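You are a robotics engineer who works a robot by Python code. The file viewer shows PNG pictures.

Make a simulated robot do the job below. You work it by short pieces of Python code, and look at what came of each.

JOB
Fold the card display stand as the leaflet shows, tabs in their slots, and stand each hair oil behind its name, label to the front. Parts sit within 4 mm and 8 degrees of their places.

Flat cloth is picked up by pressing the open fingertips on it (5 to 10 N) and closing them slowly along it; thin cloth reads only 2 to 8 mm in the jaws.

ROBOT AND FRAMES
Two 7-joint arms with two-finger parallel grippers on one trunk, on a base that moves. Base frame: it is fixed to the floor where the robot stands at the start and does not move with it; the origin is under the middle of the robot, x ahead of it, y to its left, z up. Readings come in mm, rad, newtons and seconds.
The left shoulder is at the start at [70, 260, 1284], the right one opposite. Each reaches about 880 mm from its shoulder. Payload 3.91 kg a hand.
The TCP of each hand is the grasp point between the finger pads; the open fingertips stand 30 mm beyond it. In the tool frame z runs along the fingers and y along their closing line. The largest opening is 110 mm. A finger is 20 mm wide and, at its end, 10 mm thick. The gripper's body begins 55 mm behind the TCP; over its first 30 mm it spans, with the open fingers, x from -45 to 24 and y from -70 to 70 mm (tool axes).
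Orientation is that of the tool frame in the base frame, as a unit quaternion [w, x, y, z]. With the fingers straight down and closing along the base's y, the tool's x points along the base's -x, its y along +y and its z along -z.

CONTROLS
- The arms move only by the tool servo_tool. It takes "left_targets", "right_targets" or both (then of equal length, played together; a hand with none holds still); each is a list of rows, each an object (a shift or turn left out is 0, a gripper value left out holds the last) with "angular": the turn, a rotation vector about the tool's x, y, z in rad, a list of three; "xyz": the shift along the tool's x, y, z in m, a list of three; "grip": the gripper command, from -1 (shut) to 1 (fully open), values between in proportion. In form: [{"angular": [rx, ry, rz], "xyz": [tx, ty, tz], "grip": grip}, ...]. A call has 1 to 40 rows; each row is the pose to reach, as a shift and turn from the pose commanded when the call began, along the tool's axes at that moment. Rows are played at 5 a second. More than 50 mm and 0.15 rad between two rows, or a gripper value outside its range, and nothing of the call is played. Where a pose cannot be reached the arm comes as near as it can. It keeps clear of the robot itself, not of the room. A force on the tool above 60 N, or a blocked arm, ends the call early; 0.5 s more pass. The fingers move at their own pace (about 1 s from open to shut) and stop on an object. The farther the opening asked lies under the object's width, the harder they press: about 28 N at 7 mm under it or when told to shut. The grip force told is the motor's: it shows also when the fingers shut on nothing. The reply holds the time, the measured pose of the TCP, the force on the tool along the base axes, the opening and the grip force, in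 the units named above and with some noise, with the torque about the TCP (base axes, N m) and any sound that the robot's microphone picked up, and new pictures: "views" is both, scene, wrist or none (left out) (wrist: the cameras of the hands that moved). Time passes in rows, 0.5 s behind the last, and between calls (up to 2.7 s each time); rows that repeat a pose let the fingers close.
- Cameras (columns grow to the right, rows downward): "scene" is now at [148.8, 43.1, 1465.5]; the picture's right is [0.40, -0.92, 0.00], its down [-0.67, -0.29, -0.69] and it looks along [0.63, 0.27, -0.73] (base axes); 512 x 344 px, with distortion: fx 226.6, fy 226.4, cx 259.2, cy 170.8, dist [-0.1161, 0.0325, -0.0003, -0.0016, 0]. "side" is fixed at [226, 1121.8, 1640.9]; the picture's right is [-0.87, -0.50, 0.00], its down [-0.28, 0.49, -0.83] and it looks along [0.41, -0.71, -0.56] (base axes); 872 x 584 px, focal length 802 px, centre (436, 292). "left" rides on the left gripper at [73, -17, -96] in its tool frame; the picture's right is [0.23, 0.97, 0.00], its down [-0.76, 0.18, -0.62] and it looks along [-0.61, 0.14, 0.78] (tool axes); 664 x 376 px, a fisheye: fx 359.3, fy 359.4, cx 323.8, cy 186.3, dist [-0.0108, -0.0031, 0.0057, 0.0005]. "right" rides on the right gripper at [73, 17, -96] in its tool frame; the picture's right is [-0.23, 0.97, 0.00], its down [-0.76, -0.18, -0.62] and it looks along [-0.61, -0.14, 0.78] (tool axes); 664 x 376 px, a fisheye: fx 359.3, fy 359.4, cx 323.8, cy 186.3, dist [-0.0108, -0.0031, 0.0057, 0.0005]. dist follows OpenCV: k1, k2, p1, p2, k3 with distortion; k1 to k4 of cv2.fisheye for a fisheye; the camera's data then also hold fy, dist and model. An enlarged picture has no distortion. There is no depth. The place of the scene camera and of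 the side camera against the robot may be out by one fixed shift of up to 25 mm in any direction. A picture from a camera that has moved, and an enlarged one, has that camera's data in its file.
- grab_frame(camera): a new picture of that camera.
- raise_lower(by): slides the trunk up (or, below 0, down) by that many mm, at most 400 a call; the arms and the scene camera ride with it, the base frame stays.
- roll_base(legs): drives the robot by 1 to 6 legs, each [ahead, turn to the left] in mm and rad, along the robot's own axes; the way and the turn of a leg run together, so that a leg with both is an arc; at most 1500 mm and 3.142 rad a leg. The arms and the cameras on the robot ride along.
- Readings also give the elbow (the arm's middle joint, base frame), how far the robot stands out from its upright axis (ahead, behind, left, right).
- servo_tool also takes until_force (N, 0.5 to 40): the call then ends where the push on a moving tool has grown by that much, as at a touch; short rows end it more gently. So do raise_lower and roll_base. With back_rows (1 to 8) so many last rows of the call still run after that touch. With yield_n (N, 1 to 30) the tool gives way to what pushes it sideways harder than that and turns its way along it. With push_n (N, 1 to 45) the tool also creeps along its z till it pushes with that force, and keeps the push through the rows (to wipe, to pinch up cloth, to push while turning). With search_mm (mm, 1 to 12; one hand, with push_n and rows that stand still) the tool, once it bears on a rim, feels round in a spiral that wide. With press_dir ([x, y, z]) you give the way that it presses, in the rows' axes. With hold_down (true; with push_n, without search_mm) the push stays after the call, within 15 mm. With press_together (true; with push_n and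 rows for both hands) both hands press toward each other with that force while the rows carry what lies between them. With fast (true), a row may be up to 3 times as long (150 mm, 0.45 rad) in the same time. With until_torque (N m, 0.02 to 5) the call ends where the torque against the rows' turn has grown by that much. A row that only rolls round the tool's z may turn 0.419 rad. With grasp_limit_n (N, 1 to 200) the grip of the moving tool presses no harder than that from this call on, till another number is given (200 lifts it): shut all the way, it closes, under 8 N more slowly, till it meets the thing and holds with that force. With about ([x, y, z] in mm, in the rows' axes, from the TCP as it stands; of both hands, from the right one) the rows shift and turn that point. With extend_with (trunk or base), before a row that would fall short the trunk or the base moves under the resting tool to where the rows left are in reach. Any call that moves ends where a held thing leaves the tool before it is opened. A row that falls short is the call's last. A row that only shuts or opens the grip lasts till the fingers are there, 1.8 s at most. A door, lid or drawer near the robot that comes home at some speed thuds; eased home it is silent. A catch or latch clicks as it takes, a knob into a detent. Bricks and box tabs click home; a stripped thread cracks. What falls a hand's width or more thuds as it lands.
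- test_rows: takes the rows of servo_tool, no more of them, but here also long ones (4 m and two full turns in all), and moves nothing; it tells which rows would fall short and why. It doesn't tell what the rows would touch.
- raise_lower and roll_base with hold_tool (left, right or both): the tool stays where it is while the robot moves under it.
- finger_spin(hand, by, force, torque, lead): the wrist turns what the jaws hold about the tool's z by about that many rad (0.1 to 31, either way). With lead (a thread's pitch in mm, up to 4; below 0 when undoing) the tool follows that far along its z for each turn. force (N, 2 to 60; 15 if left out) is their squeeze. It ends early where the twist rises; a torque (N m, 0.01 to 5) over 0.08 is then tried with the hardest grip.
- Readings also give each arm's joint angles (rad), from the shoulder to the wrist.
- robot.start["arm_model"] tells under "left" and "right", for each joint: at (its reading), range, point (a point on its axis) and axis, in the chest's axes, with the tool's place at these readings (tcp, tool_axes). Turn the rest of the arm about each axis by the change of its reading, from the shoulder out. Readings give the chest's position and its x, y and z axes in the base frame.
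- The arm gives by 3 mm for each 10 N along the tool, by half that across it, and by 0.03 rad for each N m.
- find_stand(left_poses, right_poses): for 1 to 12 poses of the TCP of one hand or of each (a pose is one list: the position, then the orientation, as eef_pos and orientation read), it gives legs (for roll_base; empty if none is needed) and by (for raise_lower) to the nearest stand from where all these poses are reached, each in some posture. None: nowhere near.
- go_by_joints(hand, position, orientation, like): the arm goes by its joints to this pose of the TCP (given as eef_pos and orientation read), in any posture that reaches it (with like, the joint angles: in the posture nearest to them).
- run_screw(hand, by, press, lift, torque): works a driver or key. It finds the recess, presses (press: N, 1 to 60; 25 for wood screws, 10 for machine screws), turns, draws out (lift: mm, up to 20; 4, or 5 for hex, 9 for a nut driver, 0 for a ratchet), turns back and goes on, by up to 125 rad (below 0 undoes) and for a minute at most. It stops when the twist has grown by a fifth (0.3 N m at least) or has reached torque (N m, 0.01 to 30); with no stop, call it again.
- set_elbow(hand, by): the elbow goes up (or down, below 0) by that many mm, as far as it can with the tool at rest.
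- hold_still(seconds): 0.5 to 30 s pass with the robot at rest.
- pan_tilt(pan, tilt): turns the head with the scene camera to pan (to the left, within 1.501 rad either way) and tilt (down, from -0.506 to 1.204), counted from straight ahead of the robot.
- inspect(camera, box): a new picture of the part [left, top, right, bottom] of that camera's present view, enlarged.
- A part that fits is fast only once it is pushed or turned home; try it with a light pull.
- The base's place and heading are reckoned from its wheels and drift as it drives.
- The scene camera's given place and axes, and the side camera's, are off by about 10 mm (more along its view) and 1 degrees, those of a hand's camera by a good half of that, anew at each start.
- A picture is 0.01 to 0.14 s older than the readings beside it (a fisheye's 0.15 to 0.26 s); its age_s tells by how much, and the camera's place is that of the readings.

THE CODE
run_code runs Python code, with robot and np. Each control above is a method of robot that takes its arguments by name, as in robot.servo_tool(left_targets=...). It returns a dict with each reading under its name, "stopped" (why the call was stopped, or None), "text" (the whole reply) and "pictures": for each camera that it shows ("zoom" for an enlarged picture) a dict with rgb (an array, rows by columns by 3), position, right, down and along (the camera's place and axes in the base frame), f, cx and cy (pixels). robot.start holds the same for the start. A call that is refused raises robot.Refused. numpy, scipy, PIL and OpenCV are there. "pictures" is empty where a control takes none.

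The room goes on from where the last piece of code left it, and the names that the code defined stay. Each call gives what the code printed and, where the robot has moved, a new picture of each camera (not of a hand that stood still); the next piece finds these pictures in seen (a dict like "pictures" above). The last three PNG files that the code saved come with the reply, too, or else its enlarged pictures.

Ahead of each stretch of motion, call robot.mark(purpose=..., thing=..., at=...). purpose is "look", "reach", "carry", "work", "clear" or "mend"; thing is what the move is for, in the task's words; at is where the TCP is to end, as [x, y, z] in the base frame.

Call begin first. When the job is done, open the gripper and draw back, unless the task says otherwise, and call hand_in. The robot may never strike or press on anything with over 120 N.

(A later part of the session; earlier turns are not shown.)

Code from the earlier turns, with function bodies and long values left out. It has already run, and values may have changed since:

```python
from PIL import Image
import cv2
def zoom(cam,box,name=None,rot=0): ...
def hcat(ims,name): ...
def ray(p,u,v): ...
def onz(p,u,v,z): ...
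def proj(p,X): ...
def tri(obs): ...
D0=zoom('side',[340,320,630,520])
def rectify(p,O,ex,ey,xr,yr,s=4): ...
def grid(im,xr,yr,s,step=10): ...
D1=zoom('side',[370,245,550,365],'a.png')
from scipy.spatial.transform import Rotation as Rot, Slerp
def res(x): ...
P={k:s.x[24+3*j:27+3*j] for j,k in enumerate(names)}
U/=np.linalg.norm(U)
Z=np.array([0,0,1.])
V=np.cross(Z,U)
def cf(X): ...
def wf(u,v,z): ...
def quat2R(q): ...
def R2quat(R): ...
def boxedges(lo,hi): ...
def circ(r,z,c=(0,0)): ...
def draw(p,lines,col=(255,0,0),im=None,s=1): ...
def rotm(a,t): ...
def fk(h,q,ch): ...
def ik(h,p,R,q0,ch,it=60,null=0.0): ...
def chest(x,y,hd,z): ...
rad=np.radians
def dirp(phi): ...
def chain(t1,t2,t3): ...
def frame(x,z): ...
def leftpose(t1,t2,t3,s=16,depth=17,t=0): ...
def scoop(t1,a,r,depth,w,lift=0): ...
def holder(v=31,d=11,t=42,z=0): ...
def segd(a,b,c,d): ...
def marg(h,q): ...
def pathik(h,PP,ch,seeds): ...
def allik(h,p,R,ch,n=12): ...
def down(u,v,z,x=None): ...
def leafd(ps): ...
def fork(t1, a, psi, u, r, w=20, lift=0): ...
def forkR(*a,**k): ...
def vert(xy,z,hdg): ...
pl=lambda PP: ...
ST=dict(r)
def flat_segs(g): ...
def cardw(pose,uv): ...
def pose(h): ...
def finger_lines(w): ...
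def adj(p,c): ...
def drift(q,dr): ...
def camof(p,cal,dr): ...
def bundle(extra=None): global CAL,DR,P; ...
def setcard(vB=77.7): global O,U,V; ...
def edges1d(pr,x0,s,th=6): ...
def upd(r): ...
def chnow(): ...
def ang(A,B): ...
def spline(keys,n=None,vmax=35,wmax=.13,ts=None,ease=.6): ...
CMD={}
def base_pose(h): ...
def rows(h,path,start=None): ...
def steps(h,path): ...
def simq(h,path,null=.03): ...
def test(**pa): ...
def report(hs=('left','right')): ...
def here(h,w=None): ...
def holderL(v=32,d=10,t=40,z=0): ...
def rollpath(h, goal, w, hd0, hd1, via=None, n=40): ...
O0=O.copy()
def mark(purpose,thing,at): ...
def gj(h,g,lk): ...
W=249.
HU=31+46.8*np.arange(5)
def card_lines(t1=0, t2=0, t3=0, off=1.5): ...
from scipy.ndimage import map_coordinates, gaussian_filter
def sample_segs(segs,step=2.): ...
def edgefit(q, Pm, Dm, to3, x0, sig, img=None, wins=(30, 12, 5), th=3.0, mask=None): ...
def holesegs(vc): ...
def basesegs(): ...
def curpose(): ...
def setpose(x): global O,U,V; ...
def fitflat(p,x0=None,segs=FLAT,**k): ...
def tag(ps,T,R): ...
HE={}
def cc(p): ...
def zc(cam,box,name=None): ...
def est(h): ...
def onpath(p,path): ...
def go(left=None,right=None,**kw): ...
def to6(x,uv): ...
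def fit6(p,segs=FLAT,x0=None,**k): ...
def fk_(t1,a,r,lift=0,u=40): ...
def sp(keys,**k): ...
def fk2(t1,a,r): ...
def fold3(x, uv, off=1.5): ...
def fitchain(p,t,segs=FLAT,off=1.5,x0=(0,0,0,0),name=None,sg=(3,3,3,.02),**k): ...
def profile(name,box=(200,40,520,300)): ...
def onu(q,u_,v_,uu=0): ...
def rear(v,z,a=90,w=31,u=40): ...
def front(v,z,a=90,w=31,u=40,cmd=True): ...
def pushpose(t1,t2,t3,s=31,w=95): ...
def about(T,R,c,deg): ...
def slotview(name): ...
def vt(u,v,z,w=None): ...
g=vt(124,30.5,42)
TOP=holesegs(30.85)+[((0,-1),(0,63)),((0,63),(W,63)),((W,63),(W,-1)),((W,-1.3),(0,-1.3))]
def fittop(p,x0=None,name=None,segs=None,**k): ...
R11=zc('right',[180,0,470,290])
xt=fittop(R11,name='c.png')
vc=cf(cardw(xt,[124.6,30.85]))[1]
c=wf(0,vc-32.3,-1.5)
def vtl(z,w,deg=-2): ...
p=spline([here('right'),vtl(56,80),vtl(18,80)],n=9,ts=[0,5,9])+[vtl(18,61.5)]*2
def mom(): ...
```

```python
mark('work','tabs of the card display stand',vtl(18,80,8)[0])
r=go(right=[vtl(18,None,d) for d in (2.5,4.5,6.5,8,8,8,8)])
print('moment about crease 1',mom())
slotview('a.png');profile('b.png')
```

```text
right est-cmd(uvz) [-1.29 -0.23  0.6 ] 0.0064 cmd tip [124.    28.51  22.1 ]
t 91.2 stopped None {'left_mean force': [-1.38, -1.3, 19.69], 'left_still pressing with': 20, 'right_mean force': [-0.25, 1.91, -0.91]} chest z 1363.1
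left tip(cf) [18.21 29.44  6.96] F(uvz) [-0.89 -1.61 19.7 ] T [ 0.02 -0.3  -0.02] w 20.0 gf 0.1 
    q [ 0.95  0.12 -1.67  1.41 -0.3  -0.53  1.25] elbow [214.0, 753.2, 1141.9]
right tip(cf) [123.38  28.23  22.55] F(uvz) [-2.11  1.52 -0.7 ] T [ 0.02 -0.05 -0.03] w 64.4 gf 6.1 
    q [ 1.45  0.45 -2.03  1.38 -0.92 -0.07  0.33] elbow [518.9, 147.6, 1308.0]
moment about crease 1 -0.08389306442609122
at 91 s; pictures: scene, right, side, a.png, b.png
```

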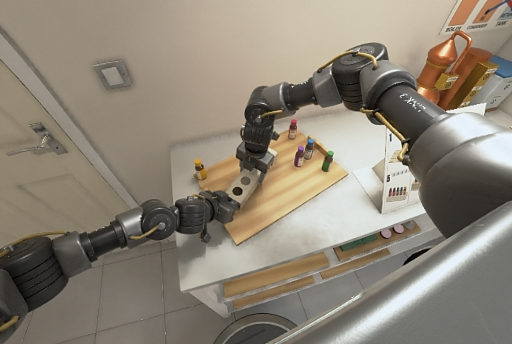

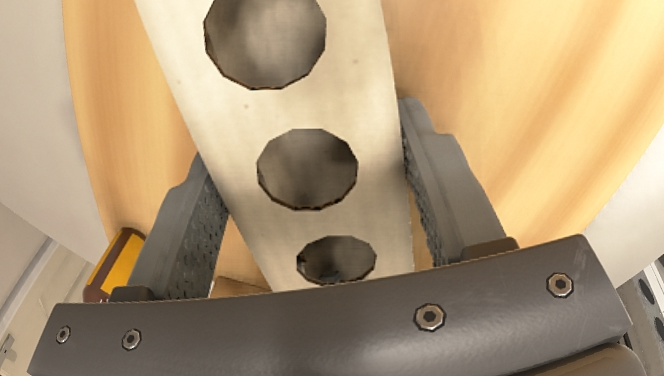

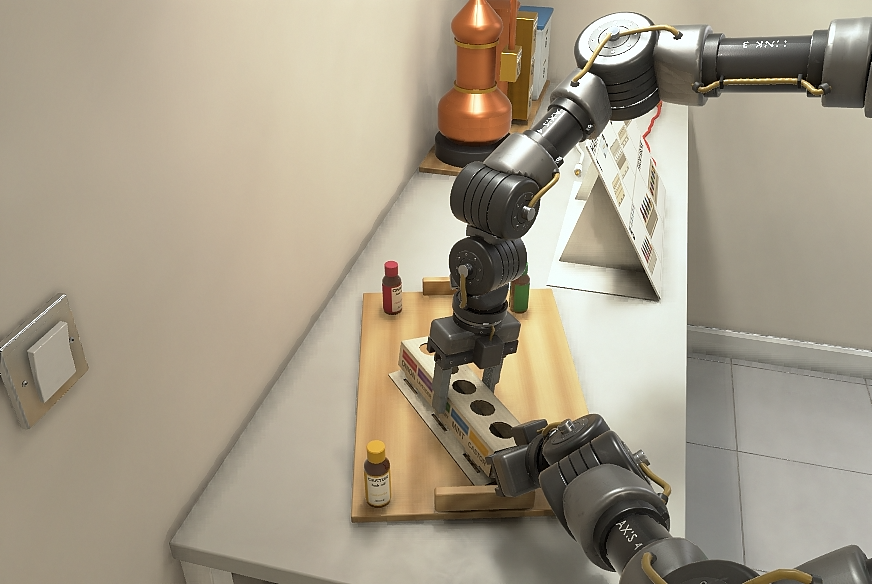

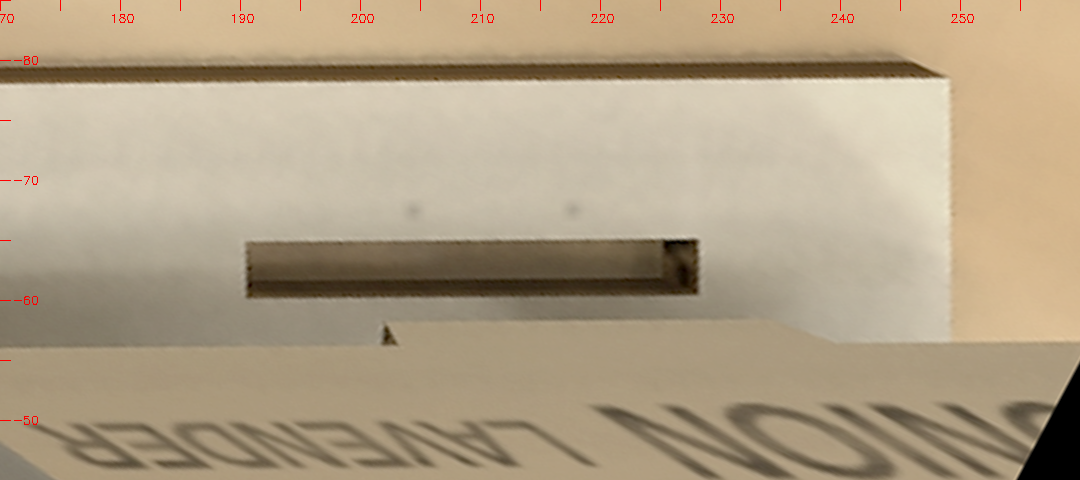

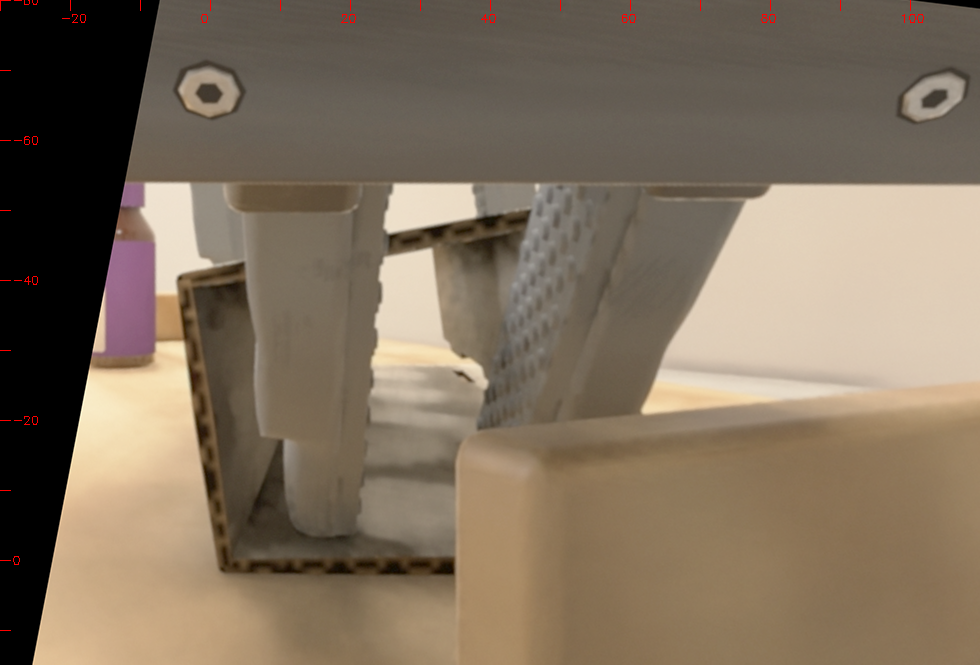

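```python
p=[]
for d,dv,dz in ((6.5,.2,0),(4.5,.6,0),(2.8,1,0),(1.5,1.2,0),(.5,1.2,0),(-.5,1.2,-.3),(-1.5,1,-.8),(-2.3,.6,-1.5),(-2.8,.3,-2.2),(-2.8,.3,-2.2)):
    a,b,_=vtl(18,None,d);p.append((a+dv*V+dz*Z,b,61.5))
mark('work','tabs of the card display stand',p[-1][0])
r=go(right=p,grasp_limit_n=6)
print('moment about crease 1',mom())
slotview('a.png');profile('b.png')
```

```text
right est-cmd(uvz) [-0.36 -0.56  2.33] 0.0111 cmd tip [124.    32.74  14.27]
t 93.3 stopped None {'left_still pressing with': 20, 'heard': 'click, click, click'} chest z 1361.6
left tip(cf) [17.95 29.89  8.66] F(uvz) [ 0.   0.  18.8] T [-0.02 -0.35  0.  ] w 20.4 gf 0.1 
    q [ 0.95  0.13 -1.67  1.4  -0.29 -0.53  1.25] elbow [215.7, 756.6, 1139.0]
right tip(cf) [123.86  32.17  16.99] F(uvz) [ 0.11 -0.17  5.6 ] T [-0.02  0.03 -0.01] w 64.5 gf 6.1 
    q [ 1.45  0.28 -2.08  1.12 -1.07  0.13  0.27] elbow [512.7, 211.1, 1301.6]
moment about crease 1 -0.12314111763766279
at 93 s; pictures: scene, right, side, a.png, b.png
```

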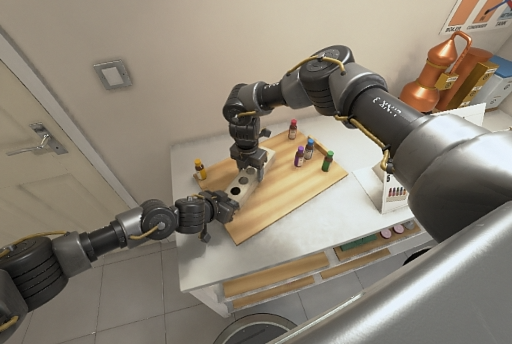

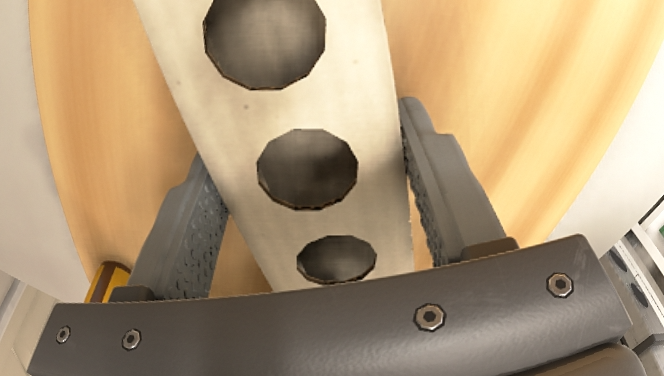

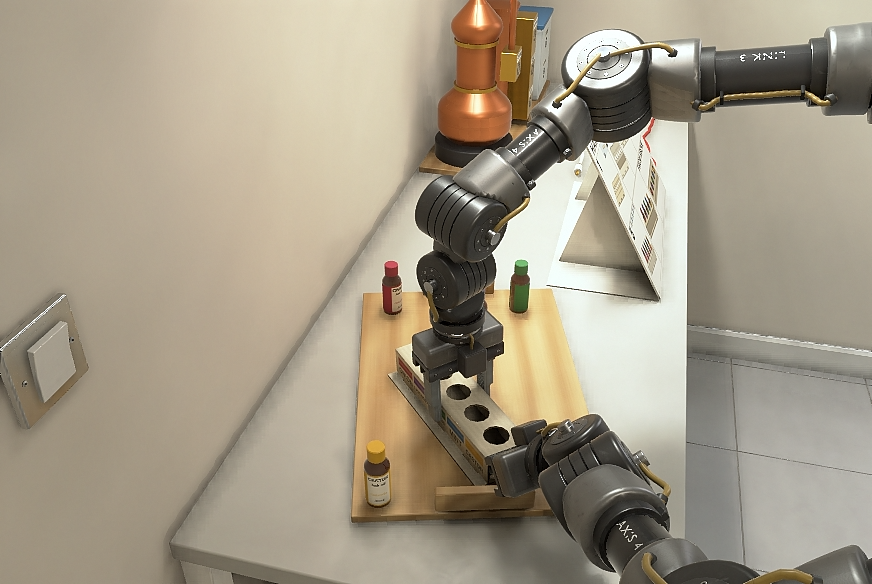

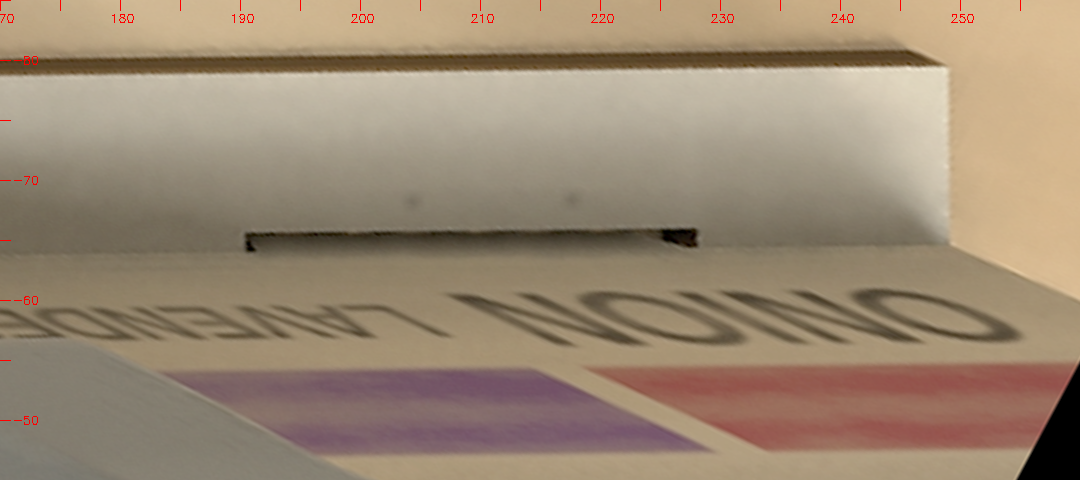

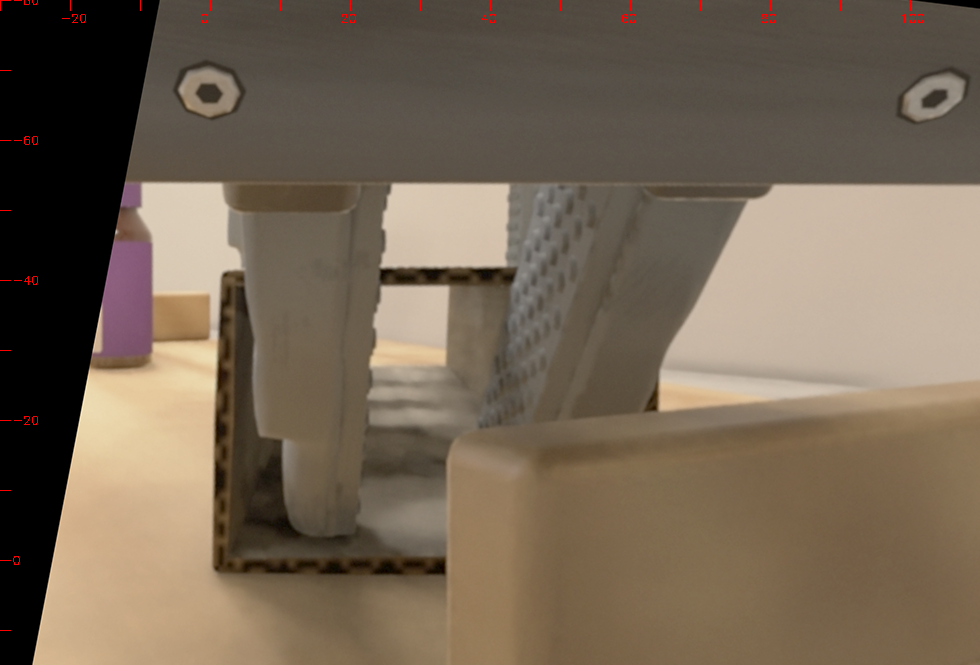

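```python
T,R=CMD['right']
g=vt(135,25,95,60)
p=[(T+.5*Z,R,82),(T+1.2*Z,R,82)]+spline([(T+1.2*Z,R,82),vt(124,32.5,58,82),g],n=7,ease=.5)
mark('clear','card display stand',g[0])
r=go(right=p,grasp_limit_n=200)
T,R=CMD['left'];e=T+R@[10,0,30];p=[]
for s in (.3,.65,1):
    Q=rotm(V,-rad(1.5*s));p.append((e+Q@(T-e)+s*(4*Z-1*U),Q@R,None))
print(np.degrees(np.arcsin(-p[-1][1][2,2])))
mark('clear','card display stand',T-90*U+90*Z)
r=go(left=p)
slotview('a.png');profile('b.png')
```

```text
right est-cmd(uvz) [-0.9  -1.29 -0.1 ] 0.0076 cmd tip [135.  25.  95.]
t 96.3 stopped None {'left_still pressing with': 20} chest z 1361.5
left tip(cf) [17.98 30.1   8.65] F(uvz) [-0.07 -0.28 19.5 ] T [ 0.02 -0.3  -0.01] w 20.4 gf 0.0 
    q [ 0.95  0.13 -1.67  1.41 -0.3  -0.53  1.25] elbow [216.8, 756.2, 1137.7]
right tip(cf) [133.5   23.15  95.27] F(uvz) [ 0.79 -0.33  0.6 ] T [-0.   -0.01  0.  ] w 60.3 gf 0.0 
    q [ 1.58  0.41 -2.    1.34 -1.16  0.1   0.34] elbow [522.6, 167.6, 1353.8]
42.50150642319445
left est-cmd(uvz) [ 0.55 -0.37 -3.43] 0.0162 cmd tip [15.96 31.68 10.69]
t 97.2 stopped None {} chest z 1361.7
left tip(cf) [16.51 30.92  7.85] F(uvz) [ 0.08  0.64 12.5 ] T [ 0.03 -0.19 -0.02] w 20.4 gf 0.2 
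    q [ 0.95  0.14 -1.68  1.42 -0.27 -0.52  1.23] elbow [211.2, 760.2, 1139.8]
right tip(cf) [132.87  24.34  94.17] F(uvz) [ 0.26 -0.43  0.6 ] T [-0.03  0.02 -0.03] w 60.3 gf 0.1 
    q [ 1.58  0.41 -2.    1.34 -1.16  0.1   0.34] elbow [522.6, 167.6, 1353.8]
at 97 s; pictures: scene, right, side, a.png, b.png
```

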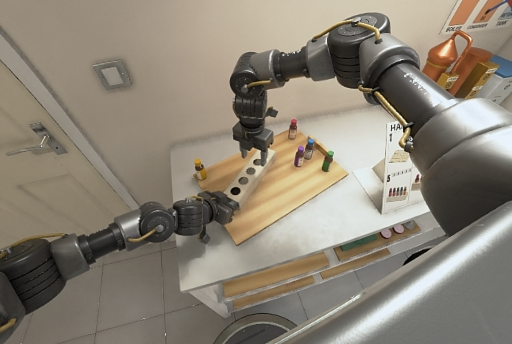

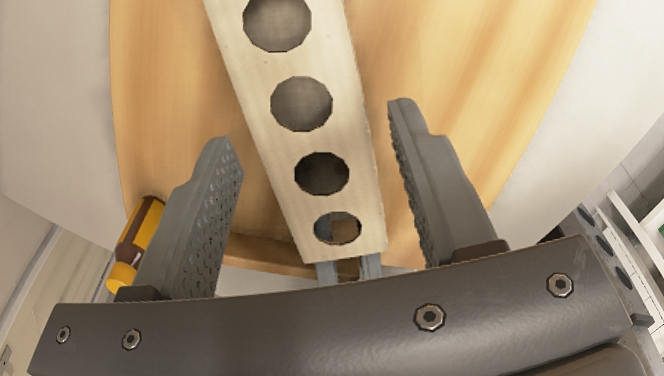

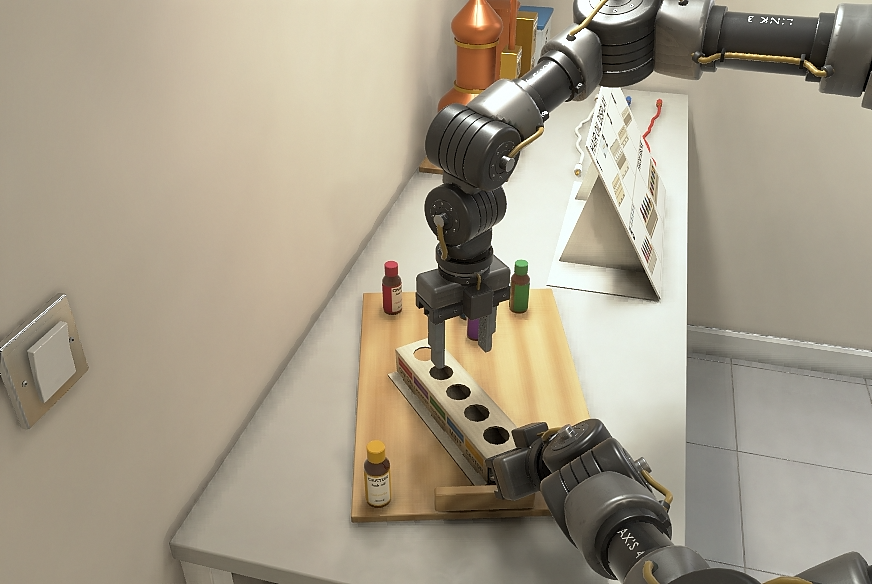

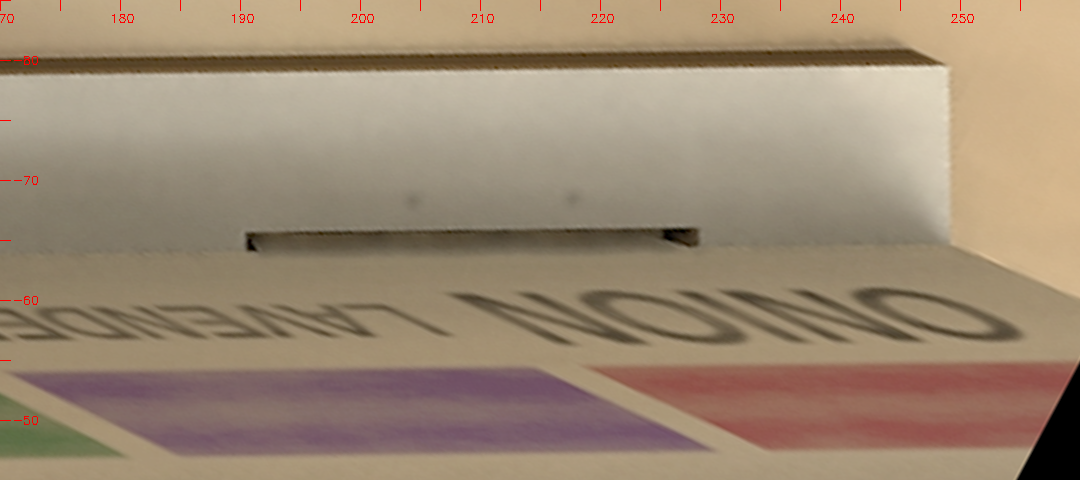

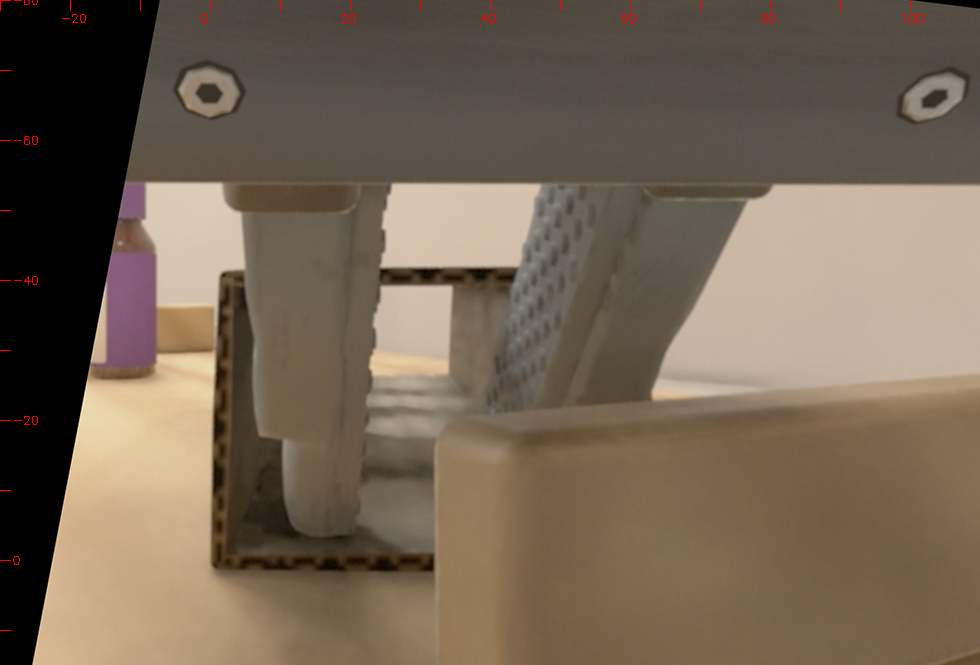

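```python
ZT=O0[2]-2.7
BOT={'yellow':P['ycap'].copy(),'green':P['gcap'].copy(),'blue':P['bcap'].copy(),'purple':P['pcap'].copy(),'red':onz(cc(D1),103,94,P['gcap'][2])}
def zat(cam,X,half):
    p=dict(robot.grab_frame(camera=cam)['pictures'][cam],cam=cam)
    if cam in HE: p['T'],p['R']=base_pose(cam)
    u,v=proj(cc(p),X)[0];H,Wd=p['rgb'].shape[:2]
    return zc(cam,[max(0,u-half),max(0,v-half),min(Wd,u+half),min(H,v+half)])
def bottle_lines(c,z0,rb=14.5,rc=10.3,H=88):
    return [circ(rb,z0+z,c[:2]) for z in (6,52)]+[circ(rc,z0+z,c[:2]) for z in (H-20,H-1)]
ims=[];VW={}
for k,c in BOT.items():
    p=D1 if k!='yellow' else D0;VW[k]=[p,zat('scene',c-44*Z,16)]
    for p in VW[k]:
        q=cc(p);im=draw(q,bottle_lines(c,ZT),s=1);u,v=proj(q,c-44*Z)[0];hh=q['f']*55/((c-q['position'])@q['along'])
        M=np.array([[200/hh,0,110-u*200/hh],[0,200/hh,200-v*200/hh]]);ims.append(cv2.warpAffine(im,M,(220,400),flags=cv2.INTER_CUBIC))
Image.fromarray(np.concatenate([np.concatenate(ims[0::2],1),np.concatenate(ims[1::2],1)],0)).save('a.png')
print(BOT)
```

```text
{'yellow': array([622.72, 553.29, 958.92]), 'green': array([648.54, 103.6 , 958.99]), 'blue': array([710.02, 161.36, 958.96]), 'purple': array([673.94, 202.47, 959.01]), 'red': array([822.59, 209.58, 958.99])}
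at 97 s; pictures: a.png
```

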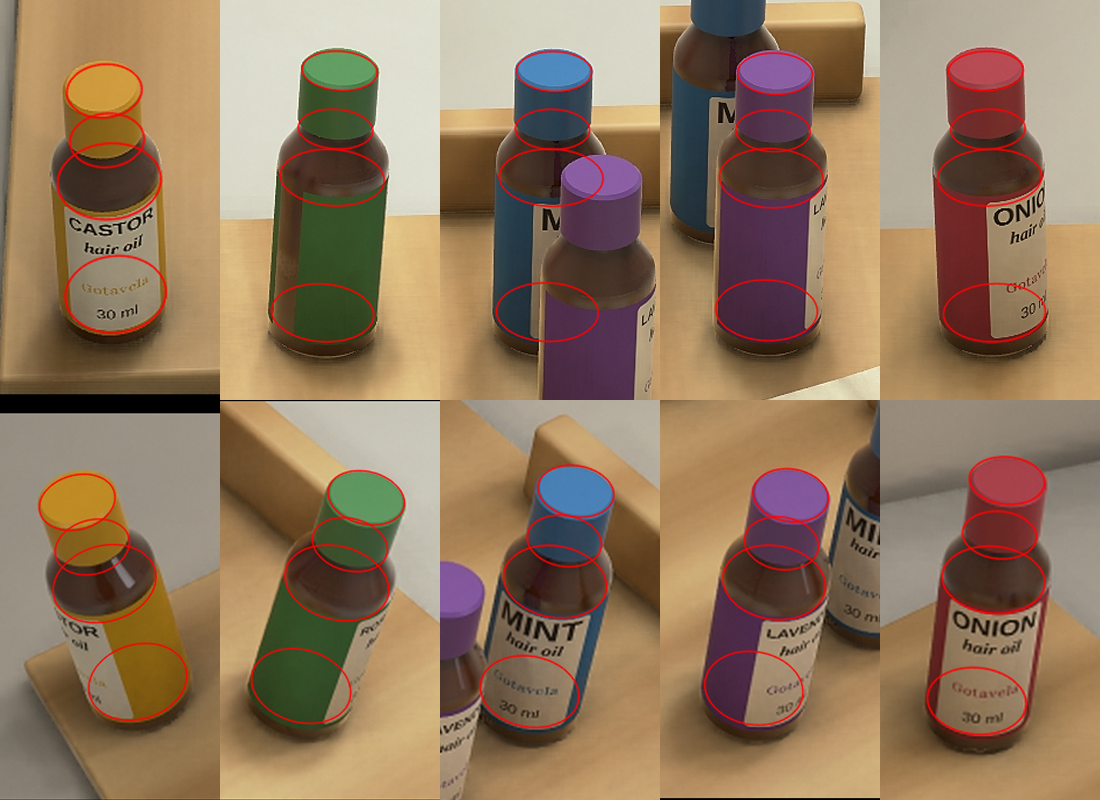

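```python
RB=14.9
def recentre(q,c,z0,zr=(12,45),r=RB):
    # shift the axis across the view so that the body's two silhouette edges are symmetric
    d=c[:2]-q['position'][:2];d/=np.linalg.norm(d);t=np.array([d[1],-d[0],0])
    im=rectify(q,np.array([c[0],c[1],z0]),t,Z,(-20,20),zr,10).astype(float).mean(0)
    g=np.linalg.norm(np.gradient(gaussian_filter(im,(1.5,0)),axis=0),axis=1);xs=np.arange(-20,20,.1)
    a=xs[np.where(abs(xs+r)<2,g,0).argmax()];b=xs[np.where(abs(xs-r)<2,g,0).argmax()]
    return c+t*(a+b)/2,round((a+b)/2,2),round((b-a)/2,2)
def unwrap(q,c,z0,a0=None,r=RB):
    av=np.degrees(np.arctan2(*(q['position'][:2]-c[:2])[::-1]))%360
    A=np.arange(-80,80,.25)+round(av/10)*10;zs=np.arange(58,0,-.25);AA,ZZ=np.meshgrid(rad(A),zs)
    X=np.stack([c[0]+r*np.cos(AA),c[1]+r*np.sin(AA),z0+ZZ],-1).reshape(-1,3);uv=proj(q,X).astype(np.float32)
    im=cv2.remap(q['rgb'],uv[:,0].reshape(AA.shape),uv[:,1].reshape(AA.shape),cv2.INTER_CUBIC)
    return im,A,av
def label_edges(im,A,rows_=(40,200)):
    m=np.percentile(im[rows_[0]:rows_[1]].astype(float).min(2),65,axis=0);g=np.gradient(gaussian_filter(m,3))
    return (float(A[g.argmax()]),round(g.max(),1)),(float(A[g.argmin()]),round(g.min(),1))
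def ticks(im,A):
    im=im.copy()
    for i,a in enumerate(A):
        if a%10==0: cv2.line(im,(i,0),(i,8),(255,255,0),1);cv2.putText(im,str(int(a)),(i-12,20),0,.38,(255,255,0),1)
    return im
rowsI=[]
for k,c in BOT.items():
    ims=[]
    for p in VW[k]:
        q=cc(p);c2,sh,rr_=recentre(q,c,ZT,(70,82),10.4);im,A,av=unwrap(q,c2,ZT);print(k,p['cam'],'shift',sh,rr_,'view',round(av),label_edges(im,A));ims.append(ticks(im,A))
    rowsI.append(np.concatenate(ims,1))
Image.fromarray(np.concatenate(rowsI,0)).save('a.png')
```

```text
yellow side shift -0.8 10.6 view 126 ((71.0, np.float64(4.5)), (191.25, np.float64(-4.2)))
yellow scene shift 0.2 10.6 view 202 ((177.0, np.float64(0.2)), (184.5, np.float64(-7.4)))
green side shift 0.1 10.7 view 113 ((43.5, np.float64(1.9)), (47.25, np.float64(-1.2)))
green scene shift 0.25 10.45 view 154 ((191.75, np.float64(6.5)), (195.5, np.float64(-0.6)))
blue side shift -0.05 10.65 view 117 ((99.0, np.float64(7.4)), (111.0, np.float64(-3.5)))
blue scene shift 0.15 10.55 view 162 ((158.25, np.float64(1.3)), (214.25, np.float64(-4.7)))
purple side shift 0.1 10.9 view 116 ((162.75, np.float64(9.6)), (47.0, np.float64(-2.3)))
purple scene shift 0.1 10.7 view 164 ((160.0, np.float64(7.3)), (163.25, np.float64(-0.9)))
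red side shift -0.25 10.65 view 124 ((120.0, np.float64(10.1)), (122.25, np.float64(-1.2)))
red scene shift 0.45 10.55 view 168 ((117.0, np.float64(3.5)), (236.75, np.float64(-2.7)))
at 97 s; pictures: a.png
```

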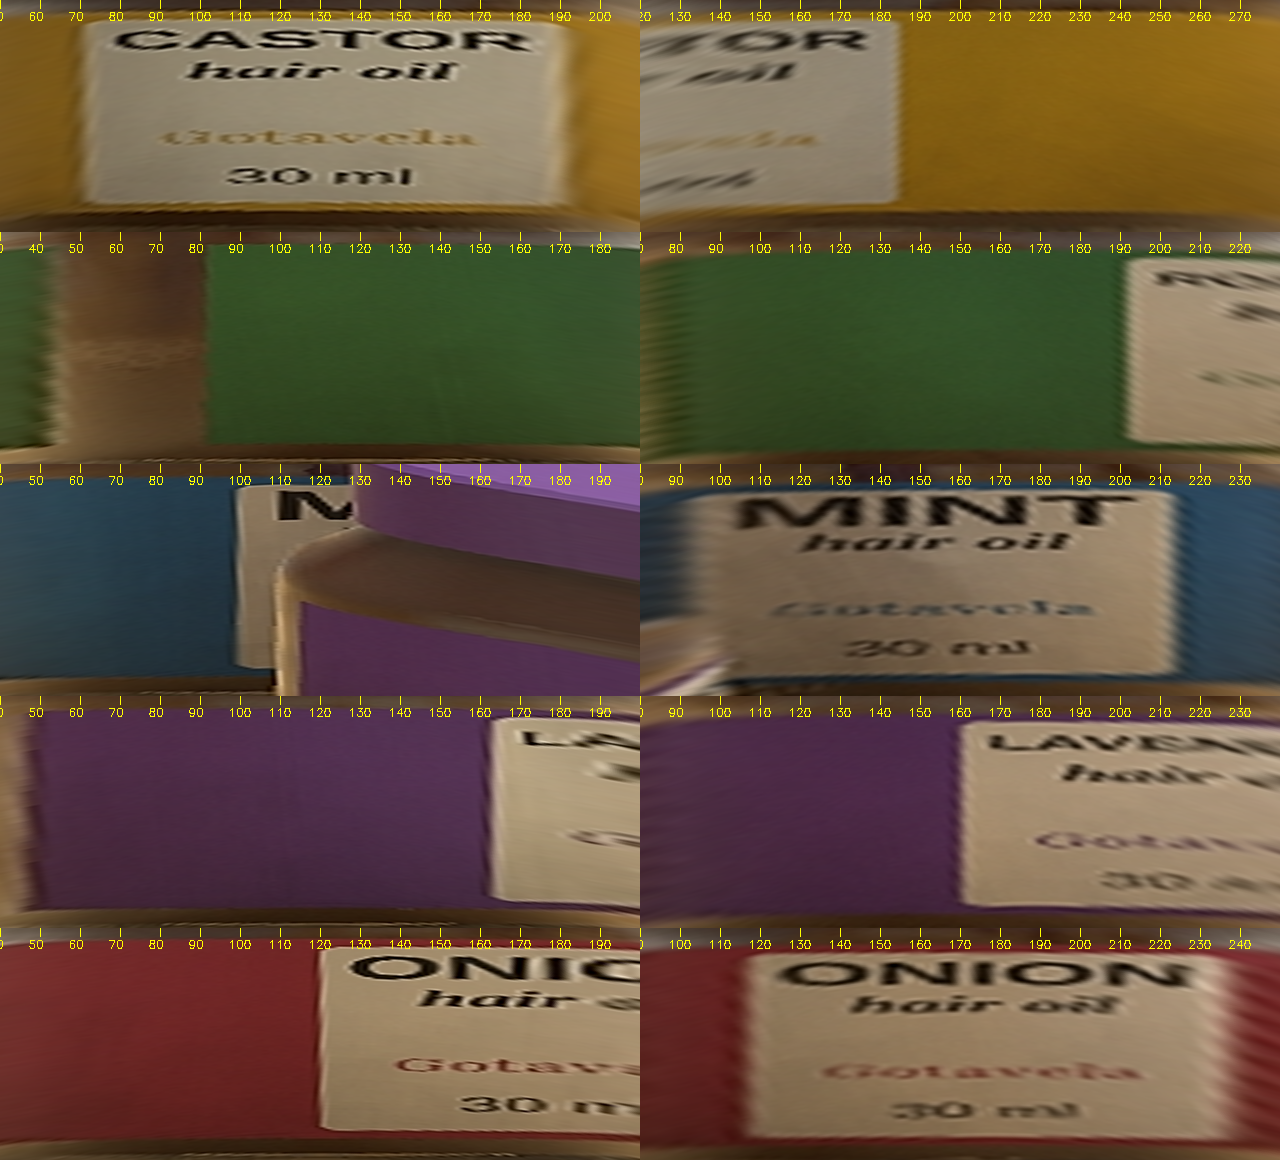

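```python
LAB={'yellow':129.5,'green':246,'blue':156,'purple':218,'red':177}
HOLE={'yellow':0,'blue':1,'green':2,'purple':3,'red':4}
FRONT=np.degrees(np.arctan2(V[1],V[0]))+.3;print(FRONT)
def grasp(cap,hdg,tilt=0,dz=0):
    # cap: centre of the cap's top; fingertips end 18 mm below it
    x=np.array([np.cos(rad(hdg)),np.sin(rad(hdg)),0]);z=-Z*np.cos(rad(tilt))+x*np.sin(rad(tilt));R=frame(x,z)
    return cap+(dz-10)*Z-22*R[:,2],R
for dz in (0,-90):
    ch=chnow();ch=(ch[0]+[0,0,dz],ch[1])
    for k,hd,tl in (('yellow',0,0),('yellow',40,12),('blue',40,0),('green',-100,0),('purple',80,0),('red',6,0),('red',6,15),('red',6,22)):
        rot=FRONT-LAB[k]+(360 if k=='green' else 0);hc=wf(HU[HOLE[k]],32,88)
        PP=[grasp(BOT[k],hd,tl,60),grasp(BOT[k],hd,tl),grasp((BOT[k]+hc)/2,hd+rot/2,tl,100),grasp(hc,hd+rot,tl,60),grasp(hc,hd+rot,tl)]
        b=pathik('right',PP,ch,[np.array(ST['right_joint angles'])])
        print(dz,k,hd,tl,None if not b else (float(round(b[0],2)),b[1][1],b[1][-1],round(min(leafd(x) for x in b[2]))))
```

```text
58.62474650585041
0 yellow 0 0 None
0 yellow 40 12 (0.22, array([ 1.42, -0.01, -1.83,  0.79, -1.1 , -0.04, -1.04]), array([ 1.57,  0.17, -2.06,  1.56, -1.23, -0.15,  0.77]), 336)
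0 blue 40 0 (0.19, array([ 1.47,  0.68, -1.93,  0.96, -1.18,  0.17, -1.54]), array([ 1.52,  0.34, -1.95,  1.41, -1.17,  0.02,  0.91]), 179)
0 green -100 0 (0.2, array([ 1.45,  0.95, -1.85,  1.36, -1.19,  0.01,  1.  ]), array([ 1.52,  0.37, -1.96,  1.28, -1.16,  0.07, -1.51]), 135)
0 purple 80 0 (0.18, array([ 1.51,  0.69, -1.96,  1.21, -1.15,  0.1 , -2.02]), array([ 1.49,  0.39, -1.93,  1.1 , -1.19,  0.11,  0.97]), 188)
0 red 6 0 None
0 red 6 15 None
0 red 6 22 None
-90 yellow 0 0 (0.13, array([ 1.65, -0.24, -2.43,  0.57, -1.07,  0.76, -0.19]), array([ 1.75,  0.3 , -2.01,  1.64, -1.18,  0.14,  1.4 ]), 285)
-90 yellow 40 12 (0.23, array([ 1.62,  0.03, -1.91,  0.99, -1.15,  0.09, -0.86]), array([ 1.8 ,  0.17, -2.1 ,  1.7 , -1.22,  0.03,  0.87]), 327)
-90 blue 40 0 (0.17, array([ 1.7 ,  0.72, -2.04,  1.12, -1.26,  0.25, -1.46]), array([ 1.74,  0.35, -2.02,  1.55, -1.19,  0.17,  1.02]), 156)
-90 green -100 0 (0.11, array([ 1.74,  0.98, -2.  ,  1.49, -1.29,  0.12,  1.08]), array([ 1.73,  0.39, -2.03,  1.42, -1.2 ,  0.21, -1.4 ]), 121)
-90 purple 80 0 (0.16, array([ 1.73,  0.72, -2.05,  1.34, -1.23,  0.2 , -1.94]), array([ 1.71,  0.41, -2.03,  1.26, -1.22,  0.25,  1.08]), 166)
-90 red 6 0 None
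-90 red 6 15 None
-90 red 6 22 None
at 97 s; pictures: none, as the robot has not moved
```

```python
for dh,dz in ((25,0),(32,0),(40,0),(25,-70),(32,-70)):
    ch=chnow();ch=(ch[0]+[0,0,dz],rotm(Z,rad(dh))@ch[1])
    for k,hd,tl in (('yellow',10,0),('blue',30,0),('green',-100,0),('purple',80,0),('red',6,0),('red',-3,8)):
        rot=FRONT-LAB[k]+(360 if k=='green' else 0);hc=wf(HU[HOLE[k]],32,88)
        PP=[grasp(BOT[k],hd,tl,60),grasp(BOT[k],hd,tl),grasp((BOT[k]+hc)/2,hd+rot/2,tl,100),grasp(hc,hd+rot,tl,60),grasp(hc,hd+rot,tl)]
        b=pathik('right',PP,ch,[np.array(ST['right_joint angles'])])
        print(dh,dz,k,hd,tl,None if not b else (float(round(b[0],2)),b[1][1],b[1][-1],round(min(leafd(x) for x in b[2]))))
```

```text
25 0 yellow 10 0 (0.19, array([ 1.49,  0.62, -1.92,  1.3 , -1.18,  0.04, -0.21]), array([ 1.47,  0.94, -1.91,  1.98, -1.2 , -0.22,  1.34]), 299)
25 0 blue 30 0 (0.01, array([ 1.27,  1.46, -1.71,  1.42, -1.13,  0.03, -1.28]), array([ 1.46,  1.03, -1.87,  1.89, -1.21, -0.18,  1.28]), 177)
25 0 green -100 0 None
25 0 purple 80 0 (0.01, array([ 1.31,  1.45, -1.74,  1.62, -1.14, -0.05, -1.96]), array([ 1.43,  1.14, -1.81,  1.65, -1.2 , -0.09,  1.16]), 182)
25 0 red 6 0 (0.05, array([ 1.37,  1.  , -1.95,  0.54, -1.17,  0.4 , -1.19]), array([ 1.41,  1.16, -1.79,  1.49, -1.2 , -0.04,  1.57]), 234)
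25 0 red -3 8 (0.03, array([ 1.31,  1.18, -1.71,  0.93, -1.09,  0.06, -0.89]), array([ 1.49,  1.04, -1.94,  1.36, -1.28,  0.07,  1.72]), 216)
32 0 yellow 10 0 (0.15, array([ 1.48,  0.83, -1.89,  1.45, -1.18, -0.02, -0.15]), array([ 1.42,  1.14, -1.87,  2.08, -1.22, -0.26,  1.36]), 301)
32 0 blue 30 0 None
32 0 green -100 0 (0.02, array([ 0.94,  1.82, -1.7 ,  1.71, -0.82,  0.05,  1.04]), array([ 1.25,  1.3 , -1.63,  1.87, -1.25, -0.19, -1.34]), 158)
32 0 purple 80 0 None
32 0 red 6 0 None
32 0 red -3 8 None
40 0 yellow 10 0 (0.06, array([ 1.44,  1.07, -1.84,  1.6 , -1.19, -0.07, -0.12]), array([ 1.28,  1.36, -1.76,  2.17, -1.21, -0.31,  1.35]), 304)
40 0 blue 30 0 (0.04, array([ 0.99,  1.81, -1.77,  1.53, -0.81,  0.16, -1.23]), array([ 0.88,  1.45, -1.3 ,  2.07, -1.24, -0.26,  1.27]), 225)
40 0 green -100 0 (0.12, array([ 1.09,  1.99, -1.97,  1.7 , -0.72,  0.09,  0.99]), array([ 0.52,  1.51, -0.94,  1.95, -1.2 , -0.2 , -1.35]), 158)
40 0 purple 80 0 (0.18, array([ 0.96,  1.82, -1.71,  1.72, -0.83,  0.04, -1.96]), array([ 0.65,  1.56, -1.12,  1.82, -1.12, -0.12,  1.14]), 230)
40 0 red 6 0 (0.06, array([ 1.1 ,  1.47, -1.7 ,  0.83, -1.08,  0.35, -1.12]), array([ 0.78,  1.58, -1.26,  1.67, -1.09, -0.04,  1.57]), 258)
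40 0 red -3 8 None
25 -70 yellow 10 0 (0.16, array([ 1.67,  0.64, -2.  ,  1.41, -1.22,  0.14, -0.13]), array([ 1.72,  0.96, -2.  ,  2.1 , -1.26, -0.08,  1.44]), 285)
25 -70 blue 30 0 None
25 -70 green -100 0 None
25 -70 purple 80 0 None
25 -70 red 6 0 (0.01, array([ 1.58,  1.08, -1.99,  0.69, -1.31,  0.32, -1.19]), array([ 1.69,  1.19, -1.94,  1.59, -1.31,  0.04,  1.63]), 209)
25 -70 red -3 8 (0.01, array([ 1.55,  1.24, -1.81,  1.02, -1.24,  0.04, -0.87]), array([ 1.74,  1.06, -2.08,  1.47, -1.36,  0.15,  1.77]), 183)
32 -70 yellow 10 0 (0.09, array([ 1.68,  0.85, -1.99,  1.56, -1.24,  0.08, -0.07]), array([ 1.71,  1.16, -1.98,  2.2 , -1.31, -0.12,  1.47]), 284)
32 -70 blue 30 0 None
32 -70 green -100 0 (0.27, array([ 0.75,  1.94, -1.4 ,  1.81, -0.92,  0.13,  1.07]), array([-0.81,  2.12,  0.15,  2.02, -0.76,  0.05, -1.14]), 158)
32 -70 purple 80 0 None
32 -70 red 6 0 None
32 -70 red -3 8 None
at 97 s; pictures: none, as the robot has not moved
```

```python
T,R=CMD['left']
r=go(left=[(T+s*(6.6*Z-1.0*U),R,None) for s in (.35,.7,1)])
profile('b.png')
```

```text
left est-cmd(uvz) [-0.02  0.83 -9.56] 0.0058 cmd tip [14.96 31.68 17.29]
t 98.0 stopped None {} chest z 1362.4
left tip(cf) [14.86 32.35  6.66] F(uvz) [0.87 0.3  2.  ] T [ 0.01 -0.04  0.02] w 20.4 gf 0.0 
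    q [ 0.95  0.14 -1.67  1.43 -0.28 -0.53  1.24] elbow [211.8, 759.9, 1138.7]
right tip(cf) [135.5   25.34  93.87] F(uvz) [-0.45  0.54 -1.  ] T [-0.01  0.02 -0.01] w 60.3 gf 0.0 
    q [ 1.58  0.41 -2.    1.34 -1.16  0.1   0.34] elbow [522.6, 167.6, 1353.8]
at 98 s; pictures: scene, side, b.png
```

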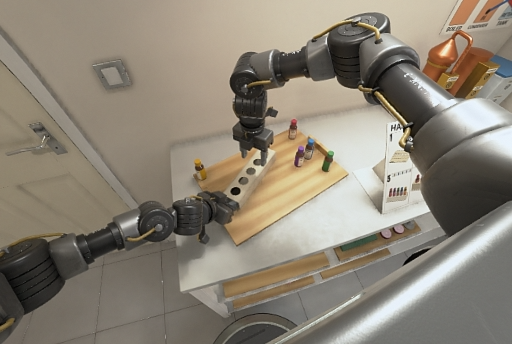

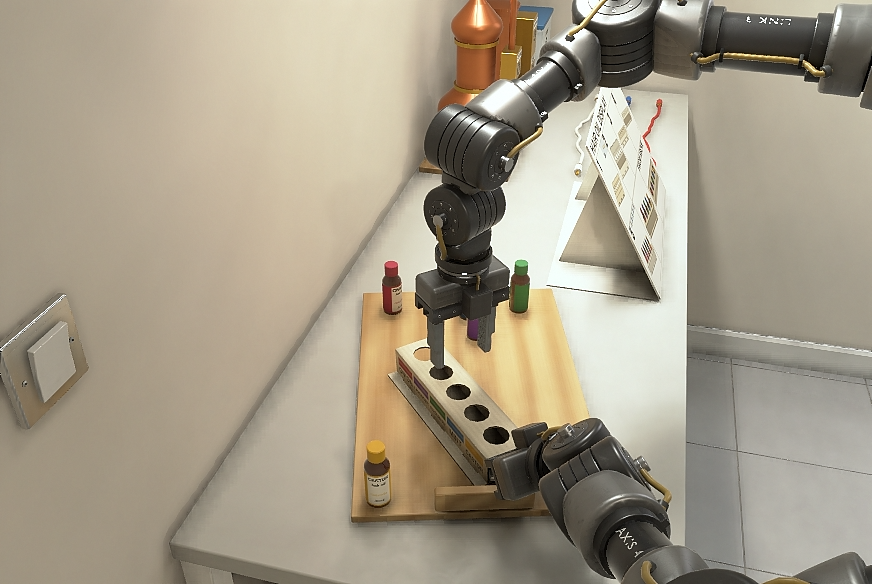

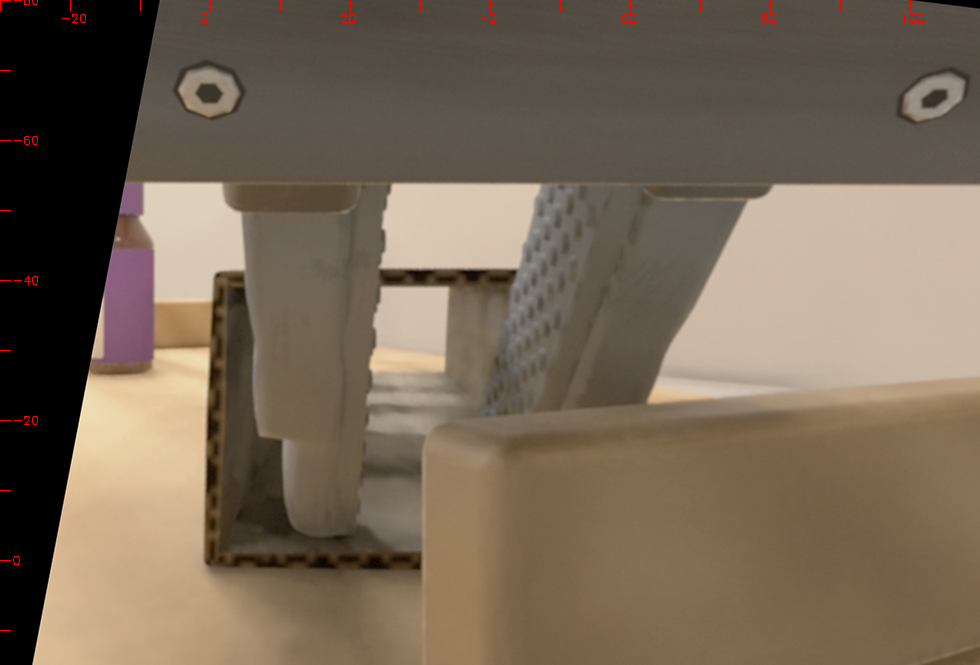

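```python
T,R=est('left');R=CMD['left'][1];T=T-1.0*Z;CMD['left']=(T,R)
hx=-R[:,2]*[1,1,0];hx/=np.linalg.norm(hx);bk=hx*np.cos(rad(42))+Z*np.sin(rad(42))
pl_=[(T+d*bk,R,None) for d in (3,8,16,28,44,62)]
pl_+=spline([(T+62*bk,R,20),(T+110*bk+15*Z-10*V,R,60),(T+170*bk+25*Z-40*V,R,110)],n=9,ease=.3)
g=grasp(BOT['yellow'],40,12,36)
pr_=spline([here('right'),(CMD['right'][0]*.55+g[0]*.45+18*Z,Slerp([0,1],Rot.from_matrix([CMD['right'][1],g[1]]))(.5).as_matrix(),50),(*g,44)],n=15,ease=.5)
print(steps('left',pl_),steps('right',pr_));t=test(left=pl_,right=pr_);print(t,test(right=pr_+[(*grasp(BOT['yellow'],40,12),44)]))
if 'every' in t:
    mark('reach','Castor hair oil',g[0])
    r=go(left=pl_,right=pr_)
    R12=zat('right',BOT['yellow']-20*Z,75);Image.fromarray(draw(cc(R12),bottle_lines(BOT['yellow'],ZT,15,10.5),s=1.2)).save('a.png')
    D9=zc('side',[375,330,545,495],'b.png')
```

```text
(np.float64(18.0), np.float64(0.0), 15) (np.float64(15.8), np.float64(0.105), 15)
every row is in reach every row is in reach
left est-cmd(uvz) [-1.26  2.2  -0.26] 0.0005 cmd tip [-111.27   -1.9   145.48]
right est-cmd(uvz) [ 0.15  0.03 -0.55] 0.0039 cmd tip [ 43.51 190.45 102.76]
t 101.8 stopped None {} chest z 1362.5
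left tip(cf) [-112.21    0.62  145.59] F(uvz) [0.29 0.3  0.4 ] T [ 0.01 -0.02 -0.01] w 109.7 gf 0.0 
    q [ 1.13  0.39 -1.6   2.18 -0.72 -0.89  1.77] elbow [197.5, 852.7, 1206.6]
right tip(cf) [ 43.71 190.06 102.02] F(uvz) [-0.36  0.01 -0.2 ] T [ 0.03 -0.01 -0.01] w 43.4 gf 0.1 
    q [ 1.63 -0.03 -2.24  1.01 -0.87  0.23 -0.69] elbow [475.3, 321.0, 1367.1]
at 102 s; pictures: scene, right, left, side, a.png, b.png
```

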